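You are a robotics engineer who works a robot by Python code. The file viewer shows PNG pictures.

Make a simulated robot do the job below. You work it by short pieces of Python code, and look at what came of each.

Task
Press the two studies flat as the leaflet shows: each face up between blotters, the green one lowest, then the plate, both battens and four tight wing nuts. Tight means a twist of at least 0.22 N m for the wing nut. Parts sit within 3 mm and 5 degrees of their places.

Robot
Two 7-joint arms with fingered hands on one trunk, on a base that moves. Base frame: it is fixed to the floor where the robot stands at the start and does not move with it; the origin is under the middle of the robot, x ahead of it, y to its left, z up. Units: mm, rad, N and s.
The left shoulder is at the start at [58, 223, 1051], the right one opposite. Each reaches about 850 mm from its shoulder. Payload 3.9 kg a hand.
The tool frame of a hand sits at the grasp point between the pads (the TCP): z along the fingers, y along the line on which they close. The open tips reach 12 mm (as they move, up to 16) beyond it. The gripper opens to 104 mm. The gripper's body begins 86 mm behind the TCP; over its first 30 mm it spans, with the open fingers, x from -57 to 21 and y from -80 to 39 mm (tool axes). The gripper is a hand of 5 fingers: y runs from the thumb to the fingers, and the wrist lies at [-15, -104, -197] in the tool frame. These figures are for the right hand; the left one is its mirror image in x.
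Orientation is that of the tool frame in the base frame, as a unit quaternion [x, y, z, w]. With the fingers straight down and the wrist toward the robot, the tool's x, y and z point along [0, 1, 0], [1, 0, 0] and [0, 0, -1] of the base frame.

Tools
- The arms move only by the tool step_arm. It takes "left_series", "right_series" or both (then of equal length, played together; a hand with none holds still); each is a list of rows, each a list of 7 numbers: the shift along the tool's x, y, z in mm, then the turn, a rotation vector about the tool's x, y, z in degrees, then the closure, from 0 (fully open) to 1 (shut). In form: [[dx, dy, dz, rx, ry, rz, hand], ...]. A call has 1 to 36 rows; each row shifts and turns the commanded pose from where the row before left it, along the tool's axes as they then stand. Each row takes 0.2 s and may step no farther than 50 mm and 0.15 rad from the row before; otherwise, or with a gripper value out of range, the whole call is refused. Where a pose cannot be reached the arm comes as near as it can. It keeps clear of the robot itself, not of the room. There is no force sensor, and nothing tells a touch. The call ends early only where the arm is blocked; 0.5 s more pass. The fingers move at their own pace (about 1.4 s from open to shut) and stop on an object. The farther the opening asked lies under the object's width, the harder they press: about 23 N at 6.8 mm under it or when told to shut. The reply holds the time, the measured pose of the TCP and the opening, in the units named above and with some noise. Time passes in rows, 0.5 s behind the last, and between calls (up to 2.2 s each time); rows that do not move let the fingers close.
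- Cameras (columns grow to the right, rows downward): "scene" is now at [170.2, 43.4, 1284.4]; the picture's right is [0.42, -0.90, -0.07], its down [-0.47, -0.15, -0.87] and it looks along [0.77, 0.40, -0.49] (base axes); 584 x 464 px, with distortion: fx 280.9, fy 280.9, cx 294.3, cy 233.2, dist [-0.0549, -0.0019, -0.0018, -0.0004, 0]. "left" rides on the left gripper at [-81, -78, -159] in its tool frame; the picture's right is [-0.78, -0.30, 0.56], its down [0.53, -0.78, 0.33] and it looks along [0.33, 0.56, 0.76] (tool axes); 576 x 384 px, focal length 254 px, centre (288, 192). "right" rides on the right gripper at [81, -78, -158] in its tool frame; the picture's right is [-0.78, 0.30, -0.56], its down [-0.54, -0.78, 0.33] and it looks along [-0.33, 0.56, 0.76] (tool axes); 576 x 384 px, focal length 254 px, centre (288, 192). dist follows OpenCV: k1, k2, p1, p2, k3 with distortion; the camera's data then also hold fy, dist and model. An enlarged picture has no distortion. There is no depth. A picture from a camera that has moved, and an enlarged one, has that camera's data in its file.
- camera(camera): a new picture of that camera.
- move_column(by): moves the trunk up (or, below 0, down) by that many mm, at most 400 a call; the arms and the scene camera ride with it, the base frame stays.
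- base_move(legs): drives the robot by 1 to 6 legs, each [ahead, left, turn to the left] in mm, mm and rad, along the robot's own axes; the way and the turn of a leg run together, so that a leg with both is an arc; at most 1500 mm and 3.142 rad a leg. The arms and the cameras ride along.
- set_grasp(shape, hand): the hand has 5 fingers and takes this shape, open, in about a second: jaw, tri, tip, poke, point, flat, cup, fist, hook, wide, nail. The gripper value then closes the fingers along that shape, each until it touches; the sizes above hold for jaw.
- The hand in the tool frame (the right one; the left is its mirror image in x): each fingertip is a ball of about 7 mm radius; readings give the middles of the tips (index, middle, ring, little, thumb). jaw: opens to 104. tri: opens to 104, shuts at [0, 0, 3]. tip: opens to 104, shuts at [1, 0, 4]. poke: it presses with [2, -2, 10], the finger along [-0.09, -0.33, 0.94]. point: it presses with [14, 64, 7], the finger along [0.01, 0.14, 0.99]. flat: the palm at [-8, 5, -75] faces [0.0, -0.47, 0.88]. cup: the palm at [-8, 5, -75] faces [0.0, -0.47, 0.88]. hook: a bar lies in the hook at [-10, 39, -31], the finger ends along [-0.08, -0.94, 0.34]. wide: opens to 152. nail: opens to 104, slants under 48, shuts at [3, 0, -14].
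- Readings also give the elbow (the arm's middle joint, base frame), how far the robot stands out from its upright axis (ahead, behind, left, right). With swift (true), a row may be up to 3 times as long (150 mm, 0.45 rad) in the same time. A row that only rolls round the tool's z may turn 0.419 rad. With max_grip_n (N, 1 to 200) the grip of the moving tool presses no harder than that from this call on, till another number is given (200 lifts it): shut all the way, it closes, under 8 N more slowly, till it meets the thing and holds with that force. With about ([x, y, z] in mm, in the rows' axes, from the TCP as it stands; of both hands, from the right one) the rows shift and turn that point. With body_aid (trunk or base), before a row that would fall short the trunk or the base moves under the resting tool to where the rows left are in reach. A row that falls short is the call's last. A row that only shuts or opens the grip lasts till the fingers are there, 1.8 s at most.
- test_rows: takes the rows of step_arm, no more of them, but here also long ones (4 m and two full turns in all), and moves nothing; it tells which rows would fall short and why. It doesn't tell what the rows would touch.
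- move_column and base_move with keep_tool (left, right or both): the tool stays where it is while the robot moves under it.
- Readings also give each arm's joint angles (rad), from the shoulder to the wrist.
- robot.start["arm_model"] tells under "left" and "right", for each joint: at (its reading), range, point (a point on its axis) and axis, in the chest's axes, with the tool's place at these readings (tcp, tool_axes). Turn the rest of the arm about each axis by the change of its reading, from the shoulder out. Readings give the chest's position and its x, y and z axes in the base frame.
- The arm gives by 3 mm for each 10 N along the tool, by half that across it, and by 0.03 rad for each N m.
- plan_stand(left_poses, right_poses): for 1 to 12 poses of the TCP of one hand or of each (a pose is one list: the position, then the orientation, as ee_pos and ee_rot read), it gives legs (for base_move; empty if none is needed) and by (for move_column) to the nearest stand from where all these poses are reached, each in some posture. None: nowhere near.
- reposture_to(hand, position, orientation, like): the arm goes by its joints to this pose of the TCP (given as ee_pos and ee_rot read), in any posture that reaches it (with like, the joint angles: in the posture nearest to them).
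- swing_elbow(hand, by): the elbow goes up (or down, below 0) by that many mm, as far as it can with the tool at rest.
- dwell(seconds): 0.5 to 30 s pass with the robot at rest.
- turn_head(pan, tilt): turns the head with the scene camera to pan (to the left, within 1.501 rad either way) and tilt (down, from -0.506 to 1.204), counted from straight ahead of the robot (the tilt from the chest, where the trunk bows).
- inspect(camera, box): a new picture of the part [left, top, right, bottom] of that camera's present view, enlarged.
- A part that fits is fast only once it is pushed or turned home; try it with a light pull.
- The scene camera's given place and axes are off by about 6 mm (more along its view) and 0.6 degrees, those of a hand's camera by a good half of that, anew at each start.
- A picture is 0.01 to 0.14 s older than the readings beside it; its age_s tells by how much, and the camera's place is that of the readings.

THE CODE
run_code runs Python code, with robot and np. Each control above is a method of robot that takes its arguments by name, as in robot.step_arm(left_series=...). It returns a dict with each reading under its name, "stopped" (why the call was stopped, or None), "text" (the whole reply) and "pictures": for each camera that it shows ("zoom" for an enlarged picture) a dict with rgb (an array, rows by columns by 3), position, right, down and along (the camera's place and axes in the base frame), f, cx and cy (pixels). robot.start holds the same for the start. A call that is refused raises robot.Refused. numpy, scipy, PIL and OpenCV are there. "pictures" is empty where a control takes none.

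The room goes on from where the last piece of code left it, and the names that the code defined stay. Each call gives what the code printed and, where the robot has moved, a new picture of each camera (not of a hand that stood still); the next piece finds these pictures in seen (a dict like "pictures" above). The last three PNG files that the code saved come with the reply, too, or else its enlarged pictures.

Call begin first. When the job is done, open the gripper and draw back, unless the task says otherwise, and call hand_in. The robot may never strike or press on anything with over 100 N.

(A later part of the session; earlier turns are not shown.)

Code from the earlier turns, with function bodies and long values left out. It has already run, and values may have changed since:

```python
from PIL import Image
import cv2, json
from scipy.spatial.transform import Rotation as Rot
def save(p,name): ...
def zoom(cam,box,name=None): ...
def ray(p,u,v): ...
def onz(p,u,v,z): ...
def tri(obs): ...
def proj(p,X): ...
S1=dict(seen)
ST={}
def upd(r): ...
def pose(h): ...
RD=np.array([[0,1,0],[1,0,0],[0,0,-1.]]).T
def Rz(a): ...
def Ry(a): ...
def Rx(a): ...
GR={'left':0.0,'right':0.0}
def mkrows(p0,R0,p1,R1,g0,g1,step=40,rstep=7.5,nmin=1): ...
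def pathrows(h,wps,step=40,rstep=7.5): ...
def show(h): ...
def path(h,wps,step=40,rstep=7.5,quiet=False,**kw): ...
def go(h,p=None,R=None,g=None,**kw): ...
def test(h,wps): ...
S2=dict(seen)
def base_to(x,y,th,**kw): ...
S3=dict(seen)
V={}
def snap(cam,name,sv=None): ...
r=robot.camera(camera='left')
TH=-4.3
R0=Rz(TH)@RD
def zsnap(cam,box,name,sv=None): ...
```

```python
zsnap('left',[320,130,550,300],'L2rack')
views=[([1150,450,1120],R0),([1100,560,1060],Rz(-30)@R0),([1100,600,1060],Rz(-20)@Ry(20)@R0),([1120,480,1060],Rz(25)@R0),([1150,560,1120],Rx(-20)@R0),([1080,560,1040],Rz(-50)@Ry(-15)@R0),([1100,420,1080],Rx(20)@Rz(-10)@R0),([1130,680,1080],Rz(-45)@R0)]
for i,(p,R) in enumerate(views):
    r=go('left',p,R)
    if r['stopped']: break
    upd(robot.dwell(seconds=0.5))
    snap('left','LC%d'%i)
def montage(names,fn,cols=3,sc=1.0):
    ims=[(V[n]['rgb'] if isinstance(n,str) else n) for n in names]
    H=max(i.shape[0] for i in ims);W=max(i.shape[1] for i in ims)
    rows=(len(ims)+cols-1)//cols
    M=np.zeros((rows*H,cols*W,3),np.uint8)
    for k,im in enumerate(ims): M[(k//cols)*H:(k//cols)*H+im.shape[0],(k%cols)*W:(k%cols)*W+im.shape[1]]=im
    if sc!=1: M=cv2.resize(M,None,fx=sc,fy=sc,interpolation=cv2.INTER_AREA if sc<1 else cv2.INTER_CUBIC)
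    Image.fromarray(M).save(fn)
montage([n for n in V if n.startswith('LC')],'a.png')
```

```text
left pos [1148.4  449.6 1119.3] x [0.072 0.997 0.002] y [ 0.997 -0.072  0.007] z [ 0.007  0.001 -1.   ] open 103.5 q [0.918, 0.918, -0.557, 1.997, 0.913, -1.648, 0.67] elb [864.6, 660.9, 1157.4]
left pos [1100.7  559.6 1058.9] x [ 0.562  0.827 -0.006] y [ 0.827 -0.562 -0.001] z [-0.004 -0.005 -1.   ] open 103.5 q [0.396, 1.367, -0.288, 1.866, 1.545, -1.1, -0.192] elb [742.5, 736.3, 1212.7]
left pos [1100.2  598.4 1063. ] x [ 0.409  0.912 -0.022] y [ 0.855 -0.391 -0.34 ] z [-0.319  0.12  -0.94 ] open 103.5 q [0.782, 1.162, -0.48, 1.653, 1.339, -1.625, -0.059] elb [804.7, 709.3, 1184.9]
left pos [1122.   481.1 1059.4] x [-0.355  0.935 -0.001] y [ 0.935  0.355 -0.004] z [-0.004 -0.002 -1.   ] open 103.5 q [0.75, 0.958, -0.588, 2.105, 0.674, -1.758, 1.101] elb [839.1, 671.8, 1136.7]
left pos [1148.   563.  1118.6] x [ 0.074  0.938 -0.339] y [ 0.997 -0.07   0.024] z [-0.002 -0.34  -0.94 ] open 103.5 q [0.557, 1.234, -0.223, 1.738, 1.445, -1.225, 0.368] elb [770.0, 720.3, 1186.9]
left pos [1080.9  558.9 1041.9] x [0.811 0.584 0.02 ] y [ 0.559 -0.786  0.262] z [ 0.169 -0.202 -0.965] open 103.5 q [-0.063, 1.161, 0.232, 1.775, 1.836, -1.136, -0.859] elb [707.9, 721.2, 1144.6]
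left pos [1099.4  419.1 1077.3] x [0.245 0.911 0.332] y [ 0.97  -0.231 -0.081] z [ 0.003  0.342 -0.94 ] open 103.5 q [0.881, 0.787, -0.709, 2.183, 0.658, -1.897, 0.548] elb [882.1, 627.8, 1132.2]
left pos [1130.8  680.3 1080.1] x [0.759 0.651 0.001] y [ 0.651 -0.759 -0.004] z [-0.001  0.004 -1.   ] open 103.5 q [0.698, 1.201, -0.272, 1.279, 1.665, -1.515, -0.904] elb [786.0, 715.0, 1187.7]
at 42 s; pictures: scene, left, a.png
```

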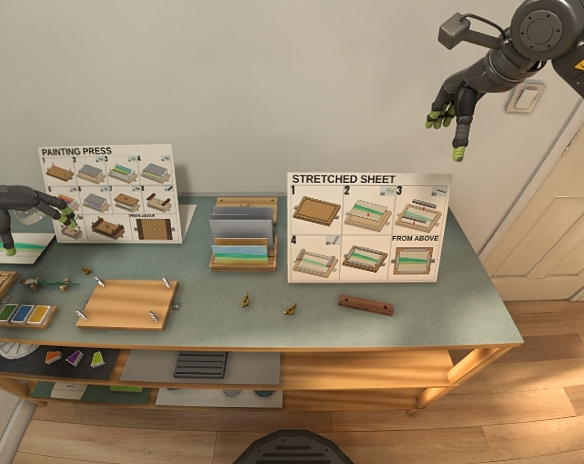

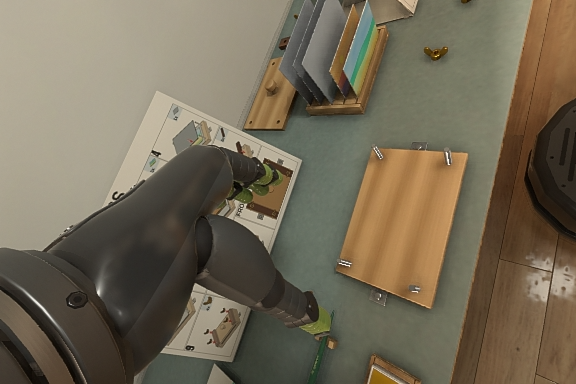

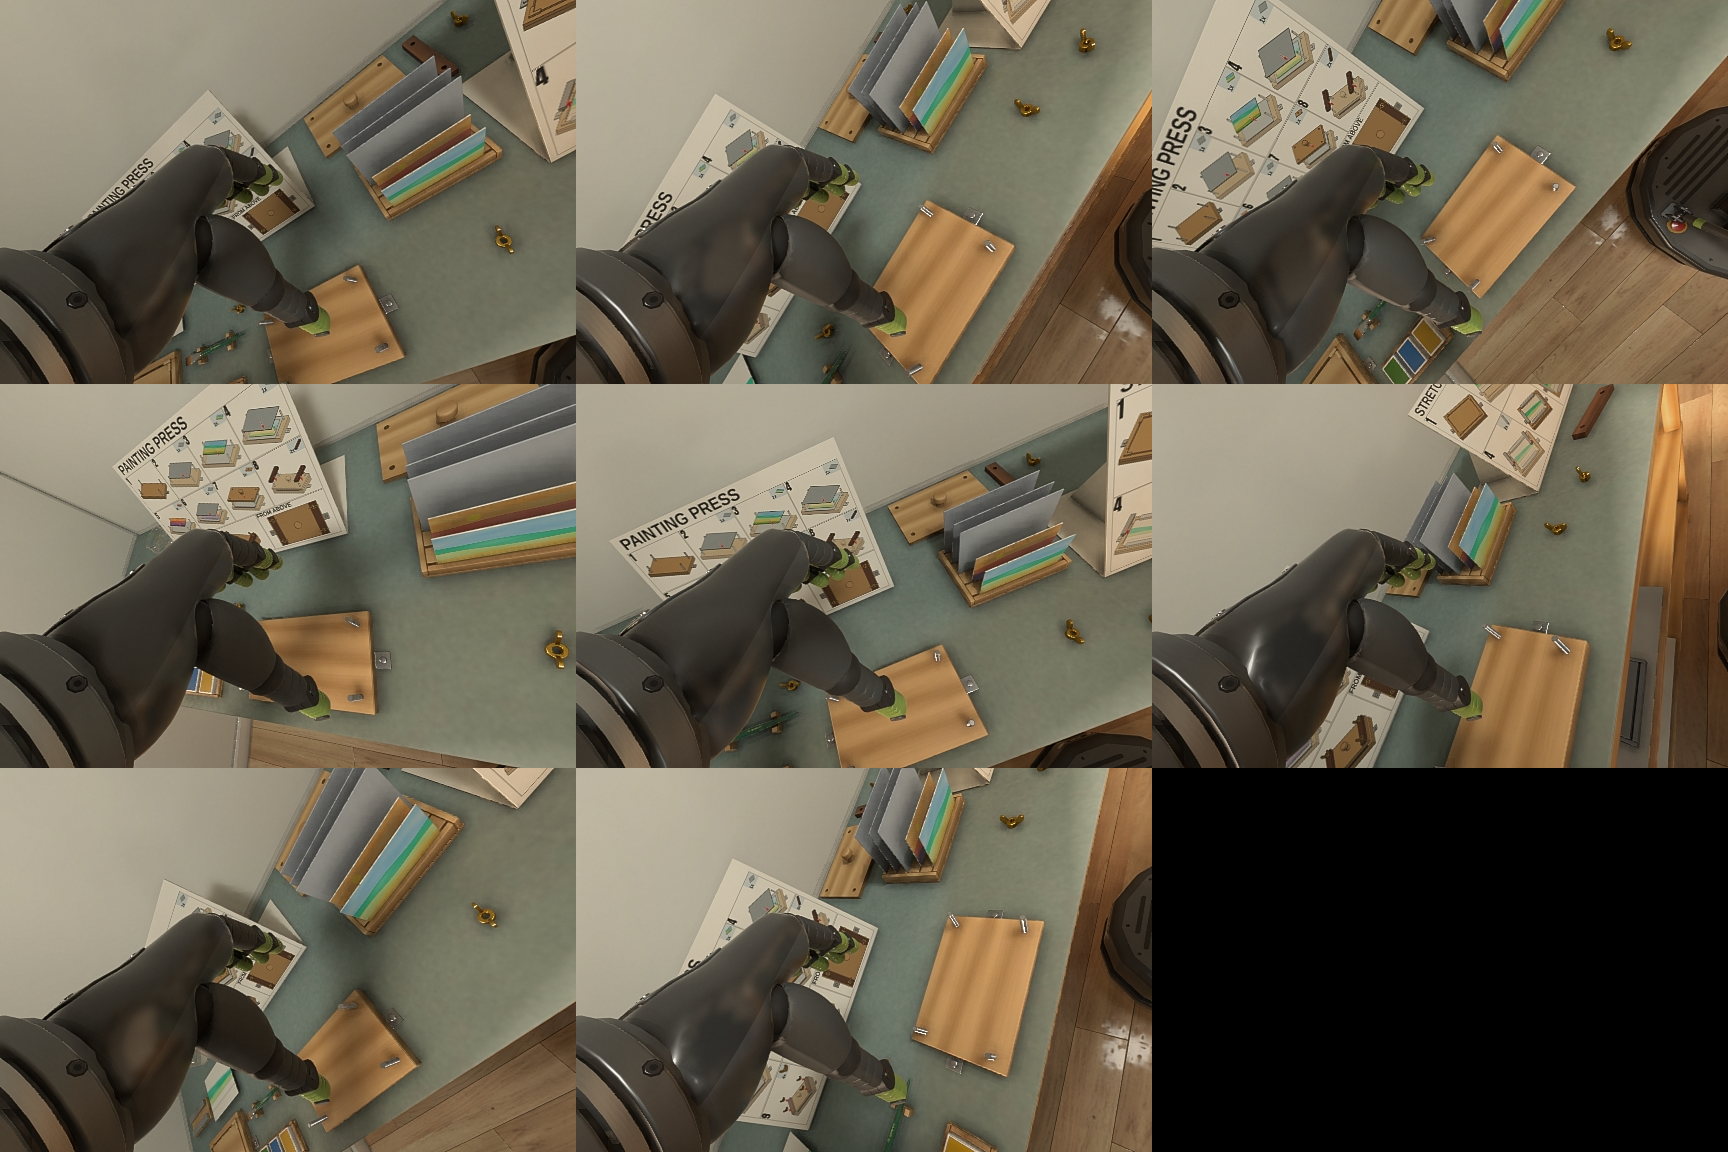

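```python
zsnap('left',[320,130,500,320],'LC7base','c.png')
go('left',[1100,700,1080],Rz(-15)@Ry(20)@R0)
snap('left','LC8')
a=zoom('scene',[35,140,125,200]); b=zoom('scene',[100,140,190,200]); c=zoom('scene',[45,185,135,250]);d=zoom('scene',[100,185,190,250])
montage([a['rgb'],b['rgb'],c['rgb'],d['rgb']],'a.png',cols=2)
views=[([1150,60,1150],R0),([1080,150,1080],Rz(20)@R0),([1080,200,1060],Rz(-25)@R0),([1100,250,1080],Rz(10)@Ry(20)@R0),([1080,60,1100],Rz(45)@R0),([1100,150,1120],Rx(20)@R0),([1060,100,1080],Rz(25)@Ry(-15)@R0),([1120,280,1080],Rx(-15)@Rz(-20)@R0),([1200,300,1120],Rz(20)@R0)]
for i,(p,R) in enumerate(views):
    r=go('right',p,R)
    if r['stopped']: break
    upd(robot.dwell(seconds=0.5))
    snap('right','RC%d'%i)
montage([n for n in V if n.startswith('RC')],'b.png')
```

```text
left pos [1102.2  699.4 1082.3] x [ 0.326  0.945 -0.025] y [ 0.884 -0.314 -0.346] z [-0.335  0.091 -0.938] open 103.5 q [0.815, 1.23, -0.421, 1.391, 1.356, -1.655, -0.265] elb [791.7, 720.9, 1203.2]
right pos [1148.4   62.9 1147.9] x [0.083 0.997 0.003] y [ 0.997 -0.083 -0.   ] z [ 0.     0.003 -1.   ] open 103.5 q [1.593, 0.593, -1.363, 1.833, -2.103, 1.552, -1.939] elb [912.0, -212.2, 1283.2]
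right pos [1076.   149.6 1079.3] x [-0.27   0.963  0.003] y [0.963 0.27  0.   ] z [-0.     0.003 -1.   ] open 103.5 q [1.473, 0.529, -1.442, 2.053, -2.204, 1.419, -1.958] elb [921.5, -191.7, 1245.8]
right pos [1080.9  200.3 1062.3] x [ 0.486  0.874 -0.001] y [ 0.874 -0.486  0.002] z [ 0.001 -0.002 -1.   ] open 103.5 q [1.564, 0.12, -1.599, 1.784, -2.159, 1.854, -1.121] elb [967.3, -71.8, 1267.7]
right pos [1101.8  250.4 1081.4] x [-0.105  0.994 -0.025] y [ 0.937  0.09  -0.339] z [-0.334 -0.059 -0.941] open 103.5 q [1.611, 0.068, -1.524, 1.431, -1.826, 1.532, -1.958] elb [970.8, -51.1, 1286.2]
right pos [1076.6   57.1 1102. ] x [-0.65   0.76   0.002] y [0.76  0.65  0.004] z [ 0.002  0.004 -1.   ] open 103.5 q [1.52, 0.873, -1.415, 2.03, -1.799, 1.086, -2.717] elb [847.7, -276.2, 1261.5]
right pos [1100.2  152.3 1117.4] x [0.073 0.939 0.336] y [ 0.997 -0.067 -0.029] z [-0.005  0.338 -0.941] open 103.5 q [1.492, 0.592, -1.374, 2.019, -2.142, 1.344, -1.587] elb [910.5, -211.2, 1253.3]
right pos [1057.1   98.  1077.4] x [-0.357  0.934  0.019] y [0.903 0.34  0.261] z [ 0.238  0.111 -0.965] open 103.5 q [1.429, 0.834, -1.536, 2.327, -2.522, 1.166, -1.906] elb [858.2, -269.1, 1239.9]
right pos [1123.7  282.6 1085.2] x [ 0.412  0.881 -0.235] y [ 0.911 -0.397  0.108] z [ 0.002 -0.258 -0.966] open 103.5 q [1.649, -0.276, -1.656, 1.229, -2.159, 1.881, -1.459] elb [959.0, 65.0, 1292.2]
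right pos [1199.7  298.4 1119.1] x [-0.268  0.964 -0.002] y [0.963 0.268 0.004] z [ 0.004 -0.001 -1.   ] open 103.5 q [1.641, -0.028, -1.504, 1.223, -2.056, 1.264, -2.166] elb [968.1, -21.7, 1291.9]
at 64 s; pictures: scene, right, left, c.png, a.png, b.png
```

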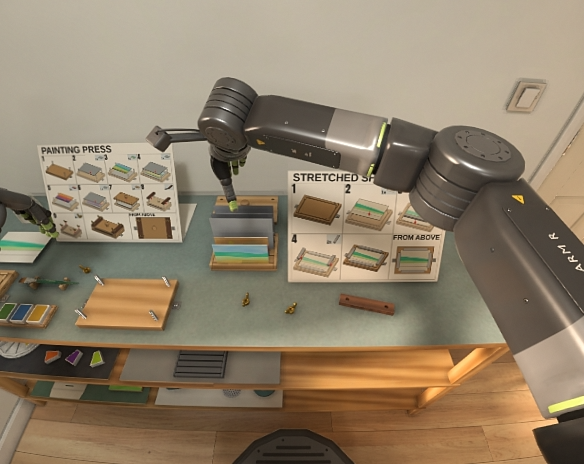

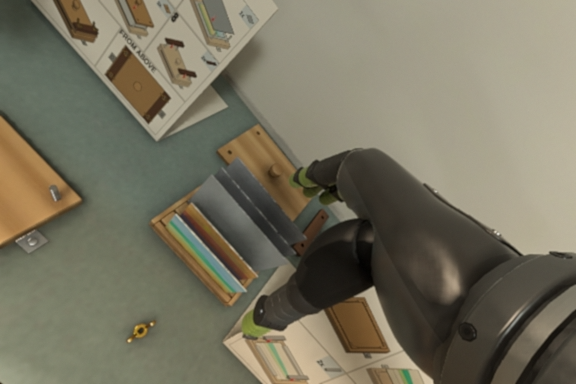

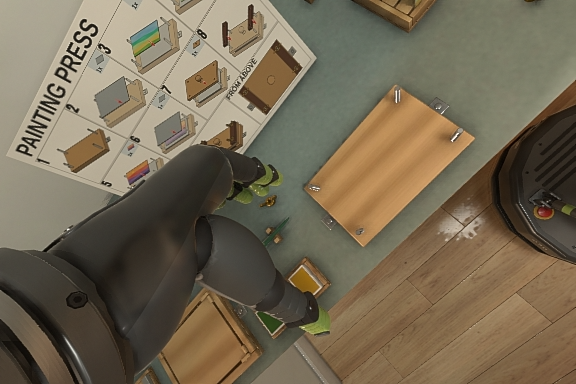

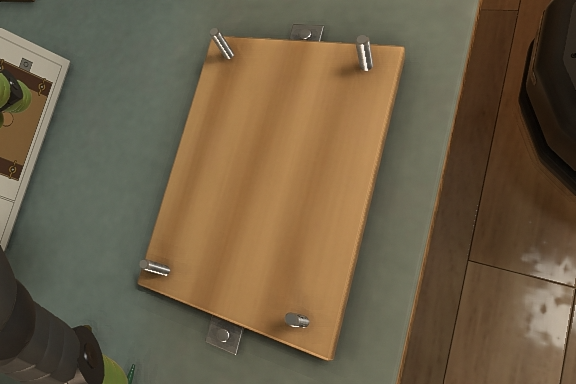

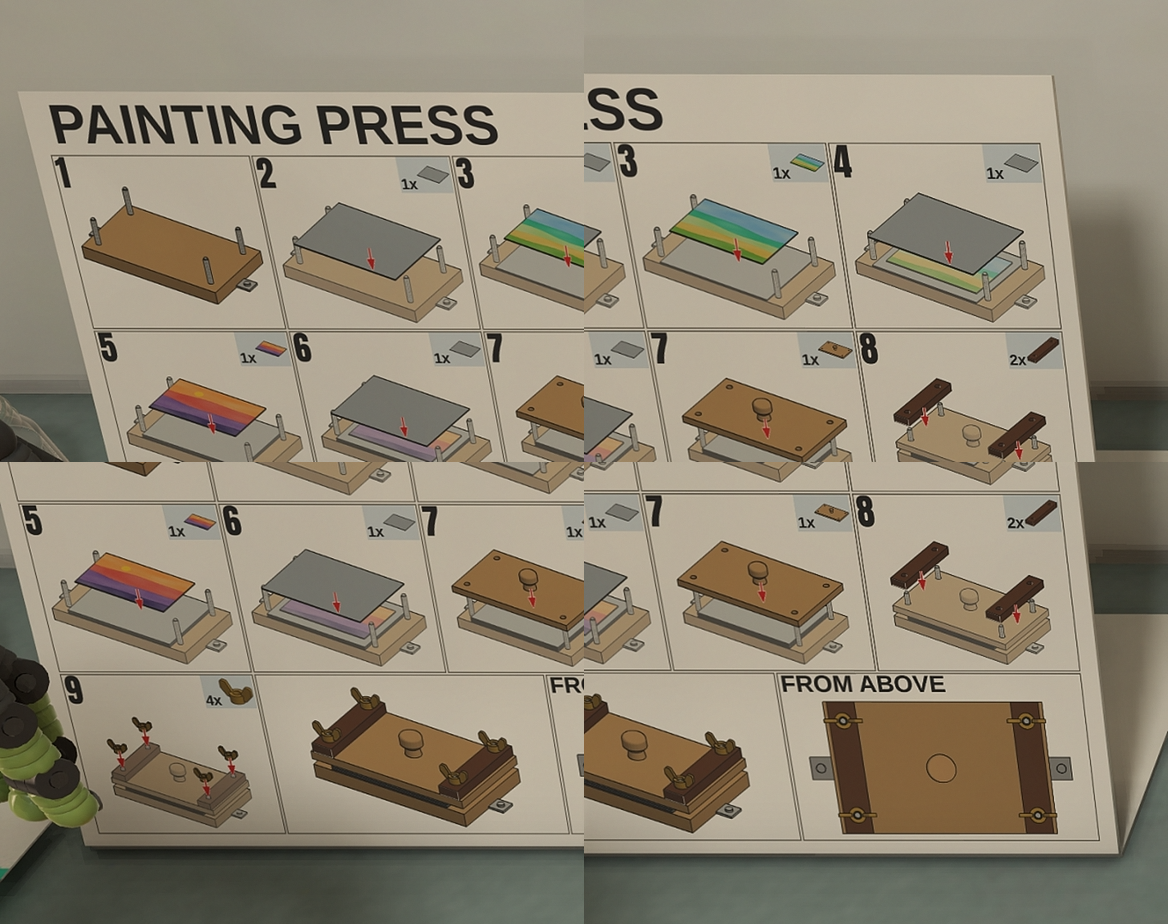

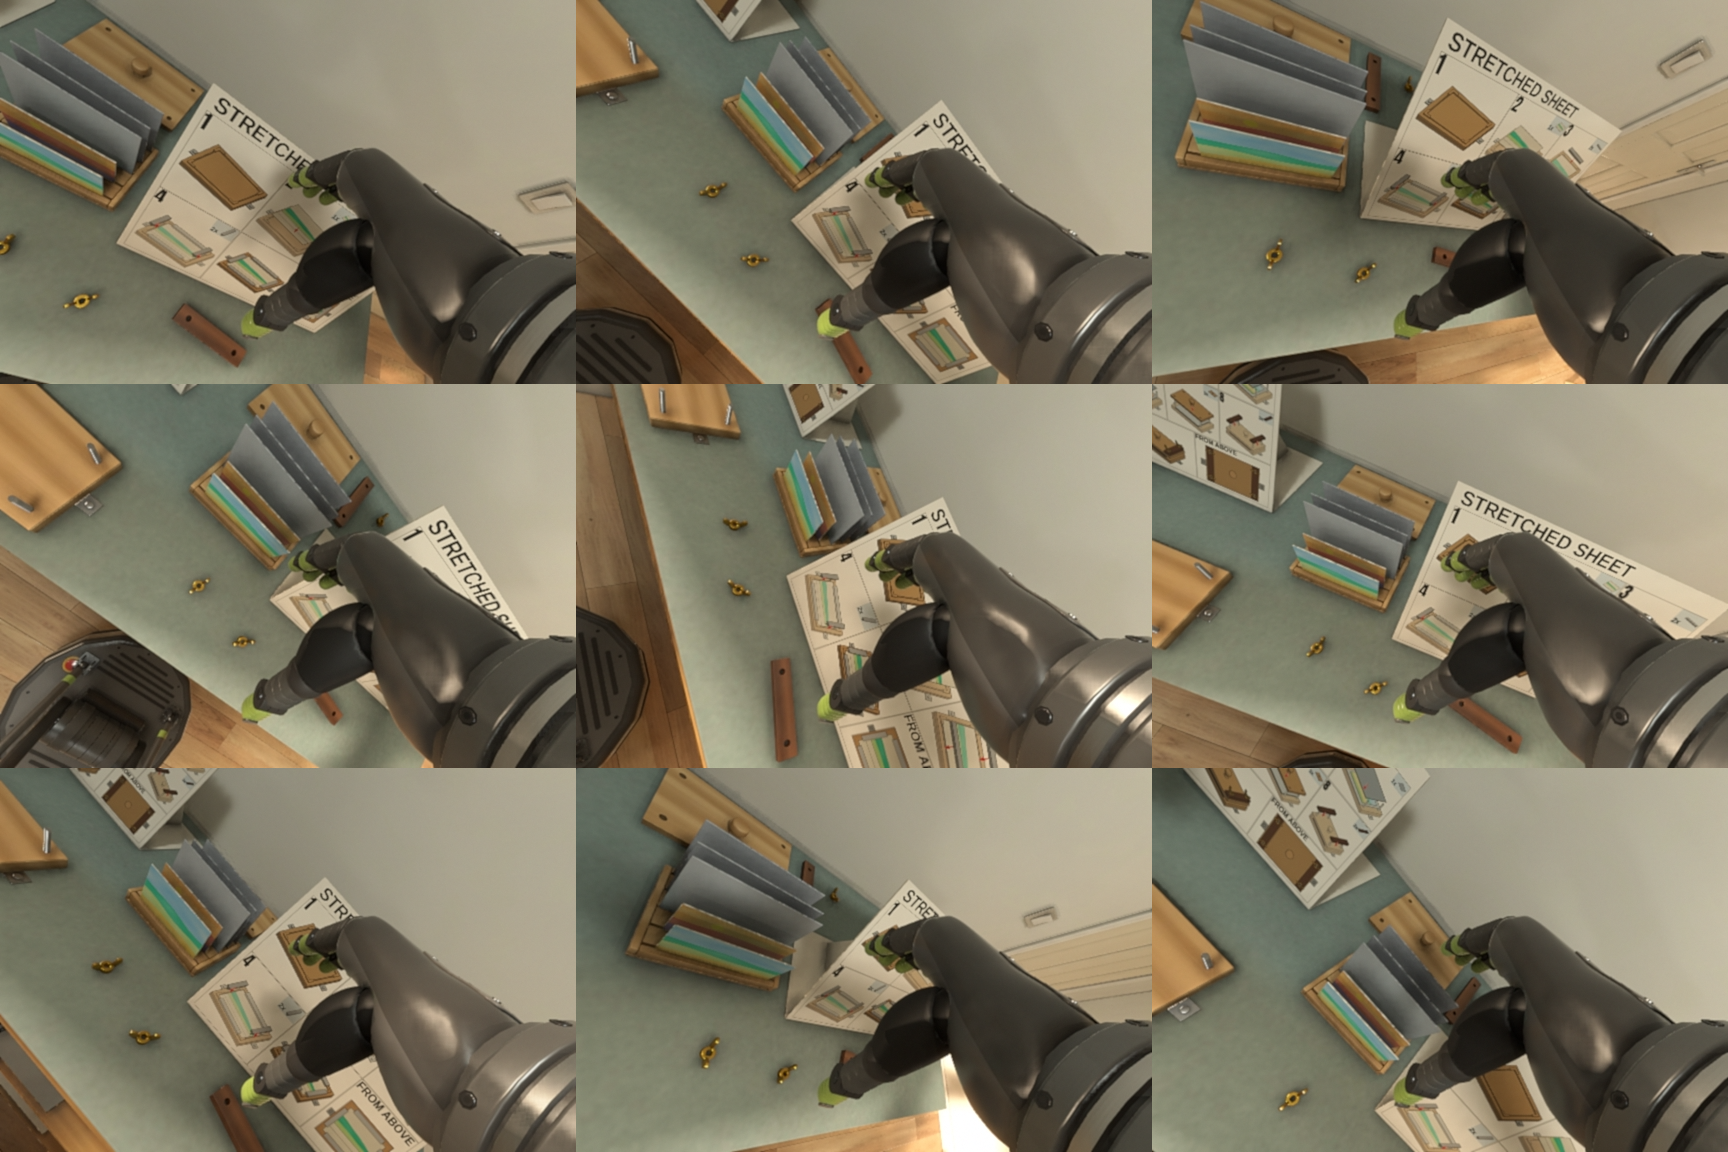

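```python
from scipy.optimize import least_squares
from scipy.sparse import lil_matrix
import itertools,time
snap('scene','SC0')
V['S3L']=dict(S3['left'],cam='left');V['S3R']=dict(S3['right'],cam='right');V['S3S']=dict(S3['scene'],cam='scene')
names=[n for n in V if n[:2] in('LC','RC') and len(n)==3]+['L1','L2','S3L','S3R','S3S']
mL=np.full((384,576),255,np.uint8)
cv2.fillPoly(mL,[np.array([(0,240),(45,240),(130,170),(190,138),(250,142),(290,170),(290,195),(240,215),(290,270),(338,305),(338,345),(280,335),(200,295),(175,345),(140,384),(0,384)])],0)
mR=mL[:,::-1].copy()
sift=cv2.SIFT_create(contrastThreshold=0.02)
F={}
for n in names:
    p=V[n]; g=cv2.cvtColor(p['rgb'],cv2.COLOR_RGB2GRAY)
    g2=cv2.resize(g,None,fx=2,fy=2,interpolation=cv2.INTER_CUBIC)
    m={'left':mL,'right':mR}.get(p['cam'])
    if m is None:
        m=np.zeros(g.shape,np.uint8); m[165:345,60:460]=255
    k,d=sift.detectAndCompute(g2,cv2.resize(m,None,fx=2,fy=2,interpolation=cv2.INTER_NEAREST))
    pts=np.array([kk.pt for kk in k]); pts=(pts-0.25+0.5)/2-0.5
    d=np.sqrt(d/d.sum(1,keepdims=True))
    F[n]=(pts,d.astype(np.float32))
bf=cv2.BFMatcher()
par={}
def find(a):
    while par.setdefault(a,a)!=a: a=par[a]
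    return a
cnt=0
for a,b in itertools.combinations(names,2):
    ms=bf.knnMatch(F[a][1],F[b][1],k=2)
    for m,m2 in ms:
        if m.distance<0.72*m2.distance:
            X,e=tri([(V[a],*F[a][0][m.queryIdx]),(V[b],*F[b][0][m.trainIdx])])
            if max(e)<5 and 800<X[2]<1110 and 950<X[0]<1620:
                ka=(a,)+tuple(np.round(F[a][0][m.queryIdx],2)); kb=(b,)+tuple(np.round(F[b][0][m.trainIdx],2))
                par[find(ka)]=find(kb);cnt+=1
tr={}
for k in list(par): tr.setdefault(find(k),[]).append(k)
tracks=[t for t in tr.values() if len(t)>=3 and len(set(k[0] for k in t))==len(t)]
print(cnt,len(tracks),{n:sum(any(k[0]==n for k in t) for t in tracks) for n in names})
```

```text
7756 843 {'LC0': 147, 'LC1': 124, 'LC2': 269, 'LC3': 249, 'LC4': 271, 'LC5': 135, 'LC6': 55, 'LC7': 103, 'LC8': 210, 'RC0': 163, 'RC1': 130, 'RC2': 137, 'RC3': 96, 'RC4': 168, 'RC5': 227, 'RC6': 183, 'RC7': 75, 'RC8': 187, 'L1': 91, 'L2': 97, 'S3L': 202, 'S3R': 139, 'S3S': 240}
at 64 s; pictures: none, as the robot has not moved
```

```python
cams=['left','right','scene']
def camR(p):
    R=np.array([p['right'],p['down'],p['along']],float).T
    u,s,vt=np.linalg.svd(R); return u@vt
def normpt(p,u,v):
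    o,d=ray(p,u,v); c=camR(p).T@d; return c[:2]/c[2]
def runBA(tracks):
    vi=[];pi=[];xy=[];X0=[]
    for j,t in enumerate(tracks):
        X0.append(tri([(V[k[0]],k[1],k[2]) for k in t])[0])
        for k in t: vi.append(names.index(k[0]));pi.append(j);xy.append(normpt(V[k[0]],k[1],k[2]))
    vi=np.array(vi);pi=np.array(pi);xy=np.array(xy);X0=np.array(X0)
    ci=np.array([cams.index(V[n]['cam']) for n in names]); Rs=np.array([camR(V[n]) for n in names]); Ps=np.array([V[n]['position'] for n in names])
    nv=len(names)
    def res(x):
        c=x[:18].reshape(3,6); v=x[18:18+6*nv].reshape(nv,6); X=x[18+6*nv:].reshape(-1,3)
        d=c[ci]+v
        R=Rs@Rot.from_rotvec(d[:,3:]*1e-3).as_matrix(); P=Ps+np.einsum('nij,nj->ni',Rs,d[:,:3])
        q=np.einsum('nji,nj->ni',R[vi],X[pi]-P[vi])
        e=(q[:,:2]/q[:,2:]-xy)*254/0.4
        e=np.sign(e)*np.sqrt(2*(np.sqrt(1+e*e)-1))
        return np.r_[e.ravel(),(c/np.array([5,5,5,10,10,10])).ravel(),(v/np.array([.4,.4,.4,1.5,1.5,1.5])).ravel()]
    x0=np.r_[np.zeros(18+6*nv),X0.ravel()]
    J=lil_matrix((2*len(vi)+18+6*nv,len(x0)),dtype=int)
    for m in range(len(vi)):
        for rr in (2*m,2*m+1):
            J[rr,6*ci[vi[m]]:6*ci[vi[m]]+6]=1;J[rr,18+6*vi[m]:24+6*vi[m]]=1;J[rr,18+6*nv+3*pi[m]:21+6*nv+3*pi[m]]=1
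    for m in range(18+6*nv): J[2*len(vi)+m,m]=1
    from scipy.optimize._numdiff import approx_derivative, group_columns
    from scipy.sparse.linalg import spsolve
    import scipy.sparse as sp
    J=J.tocsr(); grp=group_columns(J); x=x0; lam=1e-4
    for it in range(25):
        r=res(x); Jx=approx_derivative(res,x,method='2-point',abs_step=1e-4,sparsity=(J,grp))
        H=(Jx.T@Jx).tocsc(); dx=spsolve(H+lam*sp.identity(len(x),format='csc'),-Jx.T@r)
        x=x+dx
        if np.abs(dx[:18]).max()<0.005: break
    r=res(x); e=np.abs(r[:2*len(vi)]).reshape(-1,2).max(1)
    cov=np.linalg.inv(H.toarray())[:18,:18]
    return x,e,pi,np.sqrt(np.diag(cov))
t0=time.time()
x,e,pi,sd=runBA(tracks); print(x[:18].reshape(3,6),np.median(e),time.time()-t0)
bad=set(pi[e>2.2]); tr2=[t for j,t in enumerate(tracks) if j not in bad]
x,e,pi,sd=runBA(tr2); print(len(tr2),np.median(e));print(x[:18].reshape(3,6));print(sd.reshape(3,6));print(x[18:18+6*len(names)].reshape(-1,6).round(1))
```

```text
[[ 2.27   0.662 -2.135 -2.54   4.572  4.276]
 [ 2.038 -1.051 -2.183  1.862  2.689  0.41 ]
 [ 0.94   5.955 -3.253  1.751  1.868 -2.524]] 0.48547738751525105 10.66146206855774
737 0.4260494279647709
[[ 2.366  0.356 -1.956 -2.508  4.455  4.654]
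 [ 2.185 -1.154 -1.891  1.903  2.742  0.515]
 [ 1.208  6.627 -2.818  2.799  1.741 -2.503]]
[[0.51  0.377 0.572 0.817 0.987 0.888]
 [0.462 0.467 0.573 1.007 0.94  0.932]
 [1.07  1.616 0.954 2.481 1.892 1.722]]
[[ 0.4 -0.3  0.1 -0.8  1.5  0.4]
 [-0.1  0.5 -0.1 -0.6 -0.5  1.5]
 [-0.  -0.2 -0.5  1.  -0.6 -0.6]
 [-0.4  0.2  0.1 -0.6 -0.6  0.3]
 [-0.3 -0.2 -0.   0.4 -1.4  0.5]
 [ 0.1  0.  -0.2 -0.4 -0.7 -0.2]
 [ 0.   0.   0.7 -0.5  0.1 -0. ]
 [-0.2 -0.1  0.1 -1.  -2.   0.2]
 [ 0.1 -0.1 -0.2  2.6  1.3 -1. ]
 [-0.  -0.  -0.4 -1.5 -0.  -1.4]
 [-0.4  0.1 -0.5  0.  -1.4 -0.8]
 [ 0.2 -0.1  0.6 -0.4  1.8 -0.8]
 [-0.1 -0.5 -0.5 -0.  -0.3 -0.5]
 [-0.4 -0.1  0.4  0.2 -0.1 -0.2]
 [ 0.  -0.1 -0.3  0.1 -0.   0.6]
 [ 0.4  0.3  0.   0.3  0.7  1.7]
 [-0.1  0.2  0.2  0.9 -0.3  0.6]
 [ 0.1  0.6  0.6 -0.6 -0.5  0.9]
 [ 0.3  0.2 -0.1  0.2  1.3 -0.4]
 [-0.2 -0.3 -0.1 -0.2  1.  -1.9]
 [ 0.2  0.3  0.2 -0.1  0.7  1.3]
 [ 0.2 -0.3 -0.   1.1  0.2 -0.2]
 [ 0.   0.  -0.   0.1  0.  -0.1]]
at 64 s; pictures: none, as the robot has not moved
```

```python
CAL={c:x[6*i:6*i+6].copy() for i,c in enumerate(cams)}
VN={n:x[18+6*i:24+6*i].copy() for i,n in enumerate(names)}
def cal(p,cam=None,extra=None):
    if p.get('caled'): return p
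    cam=cam or p['cam']; d=CAL[cam]+(extra if extra is not None else 0)
    R=camR(p); q=dict(p); q['position']=np.array(p['position'])+R@d[:3]
    R=R@Rot.from_rotvec(d[3:]*1e-3).as_matrix(); q['right'],q['down'],q['along']=R.T; q['caled']=True; q['cam']=cam
    return q
for n in list(V): V[n]=cal(V[n],extra=VN.get(n))
def snap(cam,name,sv=None):
    r=robot.camera(camera=cam); p=cal(r['pictures'][cam],cam); V[name]=p
    if sv: save(p,sv)
    return p
def zsnap(cam,box,name,sv=None):
    p=cal(zoom(cam,box,sv),cam); V[name]=p; return p
def ortho(p,z,xr,yr,res=0.25,grid=10,fr=None):
    # picture up = +x, left = +y ; fr=(origin xy, angle deg)
    xs=np.arange(xr[1],xr[0],-res); ys=np.arange(yr[1],yr[0],-res)
    Y,X=np.meshgrid(ys,xs); P=np.stack([X.ravel(),Y.ravel(),np.full(X.size,float(z))],1)
    if fr is not None: P=P@Rz(fr[1]).T+np.array([fr[0][0],fr[0][1],0])
    uv=proj(p,P).astype(np.float32)
    im=cv2.remap(p['rgb'],uv[:,0].reshape(X.shape),uv[:,1].reshape(X.shape),cv2.INTER_CUBIC)
    if grid:
        im=im.copy();ov=im.copy()
        for gx in np.arange(np.ceil(xr[0]/grid)*grid,xr[1],grid):
            r=int(round((xr[1]-gx)/res)); cv2.line(ov,(0,r),(im.shape[1],r),(255,255,255),1)
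            if round(gx/grid)%2==0: cv2.putText(im,'%g'%gx,(0,r-2),0,0.35,(255,255,0),1); cv2.putText(ov,'%g'%gx,(0,r-2),0,0.35,(255,255,0),1)
        for gy in np.arange(np.ceil(yr[0]/grid)*grid,yr[1],grid):
            c=int(round((yr[1]-gy)/res)); cv2.line(ov,(c,0),(c,im.shape[0]),(255,255,255),1)
            if round(gy/grid)%2==0: cv2.putText(im,'%g'%gy,(c+1,10),0,0.35,(255,255,0),1); cv2.putText(ov,'%g'%gy,(c+1,10),0,0.35,(255,255,0),1)
        im=cv2.addWeighted(im,0.75,ov,0.25,0)
    return im
b=V['LC7base']
print('base FR',tri([(b,405,47),(V['LC8'],474,138),(V['LC1'],437,245),(V['LC2'],423,187),(V['LC4'],411,350)]))
print('base BR',tri([(V['LC8'],395,84),(V['LC1'],350,200),(V['LC2'],346,135),(V['LC4'],366,262)]))
print('base FL',tri([(b,331,359),(V['LC8'],362,246),(V['LC2'],328,297)]))
print('base BL',tri([(b,138,285),(V['LC8'],303,188)]))
P=V['L1plate'];K=V['L1rack']
print('plate holes',tri([(P,85,244),(V['L2'],321,162),(V['RC8'],229,152),(V['RC0'],77,28)]))
print(tri([(P,250,141),(V['L2'],394,110),(V['RC0'],190,96)]))
print(tri([(P,126,334),(V['L2'],338,195),(V['LC3'],391,84)]))
print('batten',tri([(P,333,107),(V['L2'],426,93),(V['RC2'],221,64)]))
print('nut4',tri([(P,451,67),(V['L2'],478,71),(V['S3R'],199,165)]))
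```

```text
base FR (array([1040.12 ,  492.06 ,  837.895]), [2.0, 0.9, 1.1, 0.2, 0.4])
base BR (array([1175.926,  483.202,  843.298]), [2.0, 0.7, 1.3, 1.7])
base FL (array([1055.981,  711.746,  835.287]), [2.3, 1.8, 0.7])
base BL (array([1196.469,  703.659,  830.702]), [1.2, 1.2])
plate holes (array([1492.666,  406.622,  834.577]), [34.2, 28.9, 52.3, 22.4])
(array([1523.539,  211.897,  814.258]), [3.9, 6.6, 7.2])
(array([1431.504,  406.814,  829.514]), [0.4, 1.2, 0.9])
batten (array([1505.072,  144.354,  821.022]), [0.9, 1.7, 0.8])
nut4 (array([1472.905,   63.837,  825.09 ]), [0.4, 1.3, 1.5])
at 64 s; pictures: none, as the robot has not moved
```

```python
fr=((1117,598),-4.3)
montage([ortho(V[n],838,(-100,100),(-140,140),0.4,10,fr) for n in ['LC7base','LC8','LC2','LC4']],'a.png',cols=2)
```

```text
at 64 s; pictures: a.png
```

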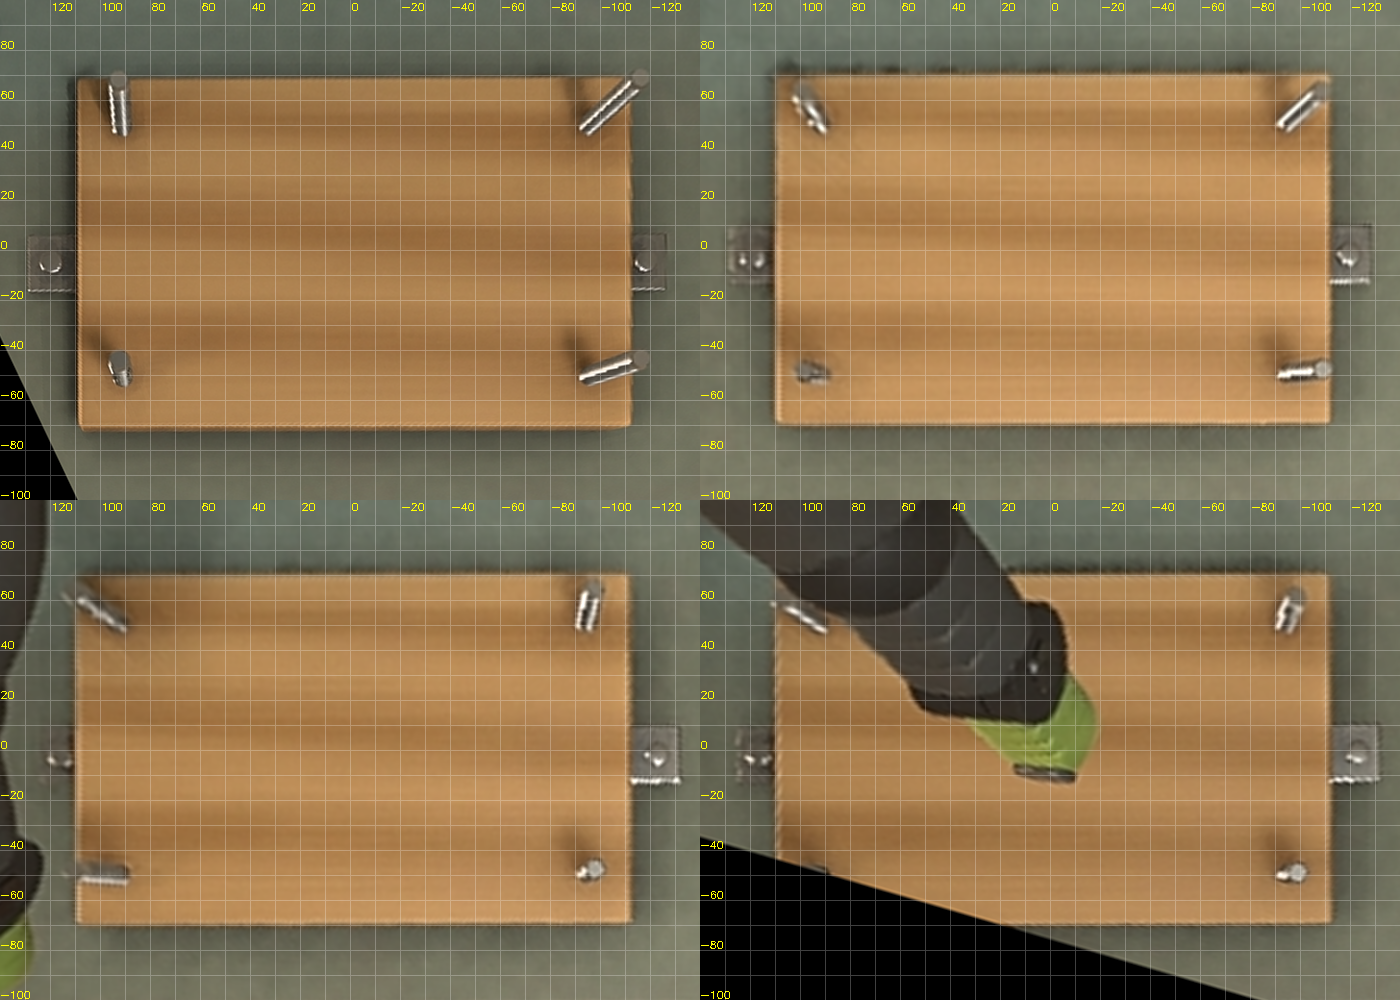

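```python
def f2w(fr,u,v,z): return Rz(fr[1])@np.array([u,v,0.])+np.array([fr[0][0],fr[0][1],z])
def w2f(fr,X): return Rz(-fr[1])@(np.array(X,float)-np.array([fr[0][0],fr[0][1],0]))
def trio(fr,z,obs):
    X,e=tri([(V[n],*proj(V[n],f2w(fr,u,v,z))) for n,u,v in obs]); return w2f(fr,X),e
print(trio(fr,838,[('LC7base',69,-116),('LC8',63,-108),('LC2',64.5,-96.5),('LC4',62,-97.5)]))
print(trio(fr,838,[('LC7base',-44,-116),('LC8',-47.5,-109),('LC2',-47.5,-98),('LC4',-49,-99)]))
print(trio(fr,838,[('LC7base',68,92.5),('LC8',62,100),('LC2',61,112)]))
def crop(n,box,s=4,marks=None,grid=10):
    p=V[n] if isinstance(n,str) else n
    l,t,r,b=box
    M=np.array([[s,0,-l*s],[0,s,-t*s]],float)
    im=cv2.warpAffine(p['rgb'],M,(int((r-l)*s),int((b-t)*s)),flags=cv2.INTER_CUBIC)
    if grid:
        for gx in range(int(np.ceil(l/grid)*grid),int(r),grid):
            cv2.line(im,(int((gx-l)*s),0),(int((gx-l)*s),6),(255,255,0),1)
            if gx%(2*grid)==0: cv2.putText(im,str(gx),(int((gx-l)*s)+1,16),0,0.35,(255,255,0),1)
        for gy in range(int(np.ceil(t/grid)*grid),int(b),grid):
            cv2.line(im,(0,int((gy-t)*s)),(6,int((gy-t)*s)),(255,255,0),1)
            if gy%(2*grid)==0: cv2.putText(im,str(gy),(8,int((gy-t)*s)+4),0,0.35,(255,255,0),1)
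    if marks is not None:
        for X in marks:
            u,v=proj(p,X); cv2.drawMarker(im,(int(round((u-l)*s)),int(round((v-t)*s))),(255,0,0),cv2.MARKER_CROSS,8,1)
    return im
save(V['L2rack'],'b.png')
montage([crop('LC7',(270,0,400,130),4),crop('LC1',(260,0,420,160),3.25),crop('RC2',(10,0,230,200),2.5),crop('RC8',(140,140,320,320),2.9)],'a.png',cols=2)
```

```text
(array([ 49.895, -93.675, 882.973]), [0.9, 0.3, 0.3, 0.9])
(array([-49.572, -95.347, 879.694]), [1.2, 0.5, 0.5, 0.3])
(array([ 47.465,  91.492, 884.374]), [0.4, 1.0, 0.9])
at 64 s; pictures: b.png, a.png
```

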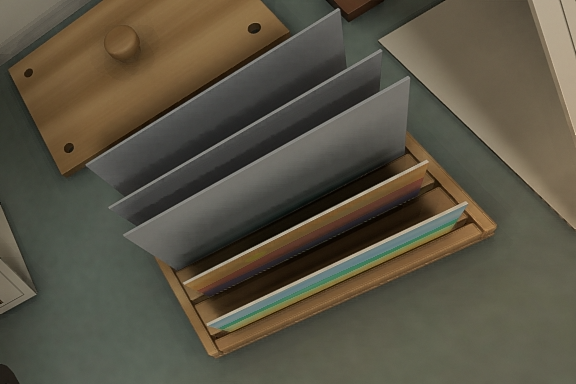

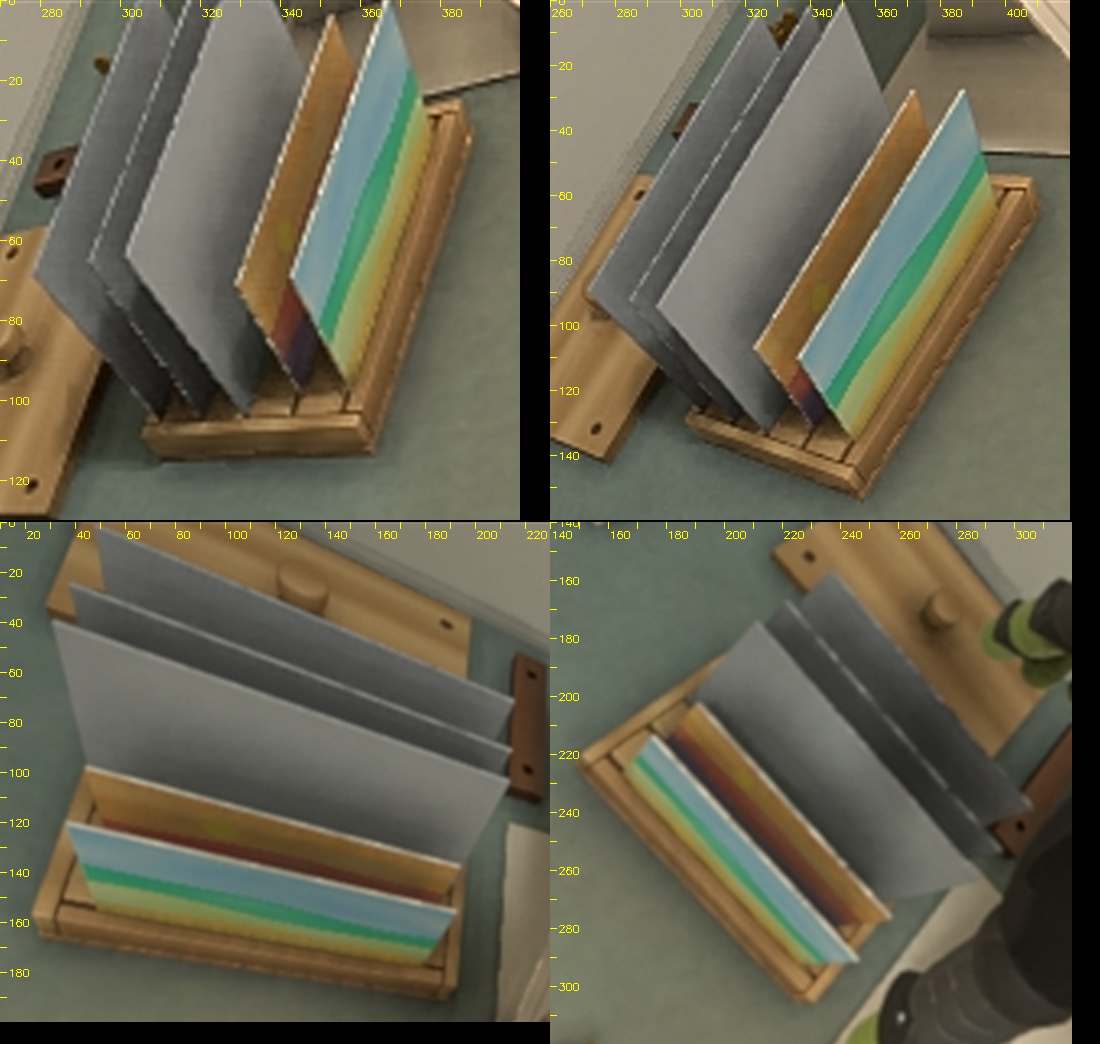

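```python
A=V['L1rack'];B=V['L2rack']
c7=lambda x,y:(V['LC7'],270+x/4,y/4)
c1=lambda x,y:(V['LC1'],260+(x-550)/3.25,y/3.25)
r2=lambda x,y:(V['RC2'],10+x/2.5,(y-522)/2.5)
r8=lambda x,y:(V['RC8'],140+(x-550)/2.9,140+(y-522)/2.9)
PT={
'b3L':[(A,55,166),(B,87,164),c7(34,272),c1(589,289),r8(833,570)],
'b3R':[(A,330,35),(B,339,9),r2(514,699),r8(1031,803)],
'b2L':[(A,79,224),(B,110,208),c7(89,260),c1(631,299),r2(68,584),r8(789,601)],
'b2R':[(A,376,95),(B,381,51),r2(512,750)],
'b1L':[(A,95,262),(B,124,235),c7(127,257),c1(659,305),r2(51,620),r8(758,621)],
'b1R':[(A,408,135),(B,409,77),r2(511,778)],
'oL':[(A,161,309),(B,184,284),c7(236,284),c1(755,347),r2(86,766),r8(699,703)],
'oR':[(A,428,212),(B,427,161),c7(332,16),c1(912,91),r2(461,866),r8(891,917)],
'gL':[(A,186,364),(B,207,325),c7(290,275),c1(799,357),r2(67,823),r8(653,735)],
'gR':[(A,472,272),(B,466,203),c1(963,90),r2(456,912),r8(858,961)],
'rackFL':[(B,214,355),c7(366,423),c1(860,474),r2(34,916),r8(583,757)],
'rackFR':[(A,500,260),(B,495,226),c1(1032,179),r2(453,990),r8(811,1001)],
'rackBL':[c7(145,426),c1(686,415),(A,103,177)],
'b1slot':[c7(246,416),c1(768,430),(B,178,270)],
'gslot':[c7(347,394),c1(851,436)],
}
W={}
for k,o in PT.items():
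    X,e=tri(o); W[k]=X; print(k,X,w2f(fr,X),e)
```

```text
b3L [1339.455  378.981  961.743] [ 238.251 -201.723  961.743] [0.5, 0.6, 0.5, 0.3, 0.7]
b3R [1327.114  212.082  963.3  ] [ 238.458 -369.078  963.3  ] [0.4, 1.4, 1.0, 1.9]
b2L [1305.322  381.748  962.408] [ 204.006 -201.523  962.408] [0.9, 1.1, 0.2, 0.4, 1.0, 1.5]
b2R [1293.363  213.757  961.936] [ 204.677 -369.938  961.936] [0.9, 1.1, 1.2]
b1L [1285.438  383.53   961.86 ] [ 184.044 -201.237  961.86 ] [0.6, 0.5, 1.0, 1.2, 0.5, 1.1]
b1R [1272.954  215.464  964.443] [ 184.197 -369.766  964.443] [0.7, 1.2, 1.0]
oL [1252.446  374.63   923.676] [ 151.813 -212.586  923.676] [0.3, 1.1, 0.1, 0.2, 0.1, 0.7]
oR [1242.261  228.69   922.883] [ 152.599 -358.878  922.883] [0.2, 1.1, 0.5, 0.3, 1.0, 0.5]
gL [1225.427  376.633  923.927] [ 124.72  -212.614  923.927] [0.5, 1.0, 0.4, 0.5, 0.7, 0.7]
gR [1214.847  230.744  923.329] [ 125.108 -358.886  923.329] [0.5, 1.1, 0.1, 0.5, 1.0]
rackFL [1217.54   395.732  844.564] [ 115.422 -194.16   844.564] [0.7, 2.1, 3.7, 2.2, 2.2]
rackFR [1205.679  211.456  844.45 ] [ 117.412 -378.807  844.45 ] [1.0, 0.6, 0.7, 1.9, 0.5]
rackBL [1339.076  387.939  852.459] [ 237.201 -192.819  852.459] [0.8, 0.8, 1.5]
b1slot [1281.329  383.734  845.94 ] [ 179.932 -201.342  845.94 ] [1.6, 1.4, 1.3]
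gslot [1236.115  369.951  833.995] [ 135.878 -218.476  833.995] [1.4, 1.4]
at 64 s; pictures: none, as the robot has not moved
```

```python
pts=[W[k] for k in ['b3L','b3R','b1L','gL','gR','oL']]+[f2w(fr,70.5,-112,838),f2w(fr,-70,-112,838),f2w(fr,-70,109,838)]
montage([crop(cal(S2['left'],'left'),(330,0,576,310),2.4,pts),crop(cal(S1['left'],'left'),(290,0,470,220),3.3,pts),crop(cal(S2['right'],'right'),(60,90,240,240),3.3,pts)],'a.png')
go('right',[1080,150,1100],R0)
go('left',[1080,480,1100],R0)
TIP={}
def grip(h,g,n=1,**kw):
    r=upd(robot.step_arm(**{h+'_series':[[0,0,0,0,0,0,float(g)]]*n},**kw)); GR[h]=g; return r
def shape(h,s):
    r=upd(robot.set_grasp(shape=s,hand=h)); GR[h]=0.0; return r
for s,gs in [('wide',[0,.1,.15,.2,.3,.4,.5]),('jaw',[0,.15,.5,.7,.8,.9,1]),('tri',[0,.15,.8,.9,1]),('tip',[.5,.8,.9,1]),('nail',[.5,.6,.7,.8,.9,1])]:
    shape('right',s)
    for g in gs:
        grip('right',g); TIP[s,g]=np.array(ST['right_fingertips']); print(s,g,ST['right_opening'],ST['right_fingertips'])
```

```text
right pos [1080.   147.3 1098.8] x [ 0.069  0.998 -0.   ] y [ 0.998 -0.069 -0.008] z [-0.008  0.    -1.   ] open 103.5 q [1.597, 0.424, -1.508, 2.012, -2.161, 1.623, -1.592] elb [936.7, -163.3, 1279.3]
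left pos [1078.   482.1 1099.5] x [ 0.072  0.997 -0.003] y [ 0.997 -0.072  0.006] z [ 0.006 -0.003 -1.   ] open 103.5 q [0.684, 1.196, -0.436, 2.238, 1.031, -1.511, 0.775] elb [788.5, 714.7, 1184.0]
wide 0 152.0 [[6.5, 82.0, -14.7], [-11.2, 83.4, -13.5], [-27.3, 83.6, -17.3], [-46.4, 77.0, -38.3], [0.5, -83.3, -15.3]]
wide 0.1 135.9 [[5.8, 74.0, -7.3], [-10.8, 75.3, -5.8], [-27.8, 75.9, -11.8], [-43.2, 71.9, -31.2], [0.0, -73.7, -7.4]]
wide 0.15 128.2 [[6.7, 70.6, -4.1], [-11.2, 71.3, -3.2], [-27.2, 71.2, -6.5], [-42.7, 69.0, -27.3], [0.4, -68.8, -3.8]]
wide 0.2 122.5 [[5.8, 66.7, -3.1], [-10.8, 68.6, -1.9], [-27.4, 68.1, -4.7], [-42.9, 65.2, -24.9], [0.1, -66.4, -2.6]]
wide 0.3 106.9 [[5.9, 58.5, 3.1], [-11.0, 59.8, 2.5], [-27.2, 61.3, 0.5], [-43.6, 57.6, -19.4], [0.6, -60.7, 1.1]]
wide 0.4 91.1 [[5.9, 49.8, 5.1], [-10.8, 52.2, 4.0], [-27.3, 52.8, -0.2], [-42.7, 52.8, -16.2], [0.3, -49.2, 4.4]]
wide 0.5 77.6 [[6.6, 45.3, 3.9], [-10.7, 45.2, 4.0], [-26.8, 45.4, 0.6], [-42.2, 44.5, -12.7], [0.3, -45.1, 4.2]]
jaw 0 98.0 [[6.6, 56.3, 4.0], [-11.6, 59.0, 4.0], [-27.0, 59.9, 0.2], [-43.2, 57.0, -19.5], [-0.1, -58.9, 1.8]]
jaw 0.15 89.7 [[5.6, 48.1, 6.1], [-11.0, 50.4, 3.6], [-27.8, 52.1, 0.0], [-42.1, 51.6, -16.5], [0.1, -52.0, 2.9]]
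jaw 0.5 46.9 [[5.7, 30.7, 3.6], [-10.6, 32.0, 3.0], [-27.1, 34.9, -0.3], [-42.0, 35.9, -13.1], [-0.6, -27.9, 2.8]]
jaw 0.7 33.4 [[6.4, 22.6, 3.6], [-11.2, 23.5, 3.9], [-27.0, 24.9, -0.6], [-42.3, 25.8, -13.0], [-0.8, -22.9, 2.0]]
jaw 0.8 19.8 [[5.7, 18.5, 4.1], [-11.6, 16.3, 3.7], [-27.6, 18.2, -0.4], [-42.1, 20.5, -12.5], [0.6, -17.0, 3.4]]
jaw 0.9 11.9 [[6.0, 11.6, 4.1], [-11.3, 11.2, 5.0], [-28.1, 13.2, 0.8], [-41.9, 15.5, -12.9], [-0.1, -11.4, 1.7]]
jaw 1 0.1 [[6.7, 4.1, 3.9], [-10.9, 2.2, 3.9], [-27.9, 3.0, -0.5], [-42.7, 5.1, -11.4], [-0.1, -5.4, 2.9]]
tri 0 98.4 [[8.2, 53.8, 4.1], [-7.8, 59.4, 4.1], [-25.0, -7.0, -55.2], [-37.2, -9.1, -61.0], [-0.3, -59.4, 2.2]]
tri 0.15 93.3 [[8.1, 47.4, 5.8], [-9.5, 51.4, 3.3], [-25.0, -7.0, -55.2], [-37.6, -7.4, -62.8], [-0.1, -52.7, 2.5]]
tri 0.8 19.4 [[9.6, 18.2, 4.6], [-8.8, 17.2, 3.9], [-25.3, -7.0, -55.9], [-36.0, -7.8, -61.7], [0.4, -17.1, 3.2]]
tri 0.9 10.0 [[8.4, 7.2, 1.7], [-8.9, 8.4, 1.9], [-25.1, -7.6, -58.1], [-36.3, -8.0, -64.4], [0.7, -3.6, -0.5]]
tri 1 0.1 [[9.5, 3.5, 2.5], [-9.3, 3.9, 3.5], [-25.2, -6.5, -57.1], [-37.3, -7.3, -62.7], [0.0, -2.3, 2.1]]
tip 0.5 50.2 [[-0.3, 32.8, 4.3], [-8.5, -3.6, -46.9], [-24.8, -7.0, -54.6], [-36.5, -7.7, -61.2], [-0.4, -34.4, 2.6]]
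tip 0.8 18.5 [[-0.1, 16.4, 3.4], [-9.3, -4.0, -48.2], [-24.6, -7.2, -56.8], [-37.2, -8.0, -62.9], [-0.4, -16.8, 3.0]]
tip 0.9 8.5 [[0.3, 11.0, 3.9], [-9.7, -4.1, -47.4], [-25.7, -7.2, -55.0], [-36.3, -8.3, -62.2], [-0.3, -11.9, 2.2]]
tip 1 0.0 [[1.1, 5.0, 5.3], [-9.7, -4.1, -47.4], [-25.1, -6.9, -55.3], [-36.3, -8.3, -62.2], [0.4, -6.5, 3.2]]
nail 0.5 54.2 [[0.9, 31.6, -9.0], [-9.7, -4.1, -47.4], [-25.1, -6.9, -55.3], [-36.3, -8.3, -62.2], [-0.2, -33.2, -10.4]]
nail 0.6 41.4 [[1.5, 27.5, -15.0], [-9.7, -4.1, -47.4], [-25.1, -6.9, -55.3], [-36.3, -8.3, -62.2], [1.4, -27.6, -14.4]]
nail 0.7 31.2 [[2.1, 22.9, -13.5], [-9.7, -4.1, -47.4], [-24.3, -7.7, -54.7], [-36.3, -8.3, -62.2], [1.9, -23.3, -15.2]]
nail 0.8 20.2 [[3.2, 16.9, -13.0], [-9.7, -4.1, -47.4], [-24.6, -6.7, -55.1], [-36.3, -8.3, -62.2], [2.8, -18.6, -14.9]]
nail 0.9 9.7 [[4.3, 11.4, -13.9], [-9.7, -4.1, -47.4], [-25.3, -6.6, -56.5], [-36.3, -8.3, -62.2], [3.7, -12.1, -15.0]]
nail 1 0.0 [[3.9, 3.5, -13.9], [-9.7, -4.1, -47.4], [-25.3, -6.6, -56.5], [-36.3, -8.3, -62.2], [3.5, -6.5, -15.3]]
at 108 s; pictures: scene, right, left, a.png
```

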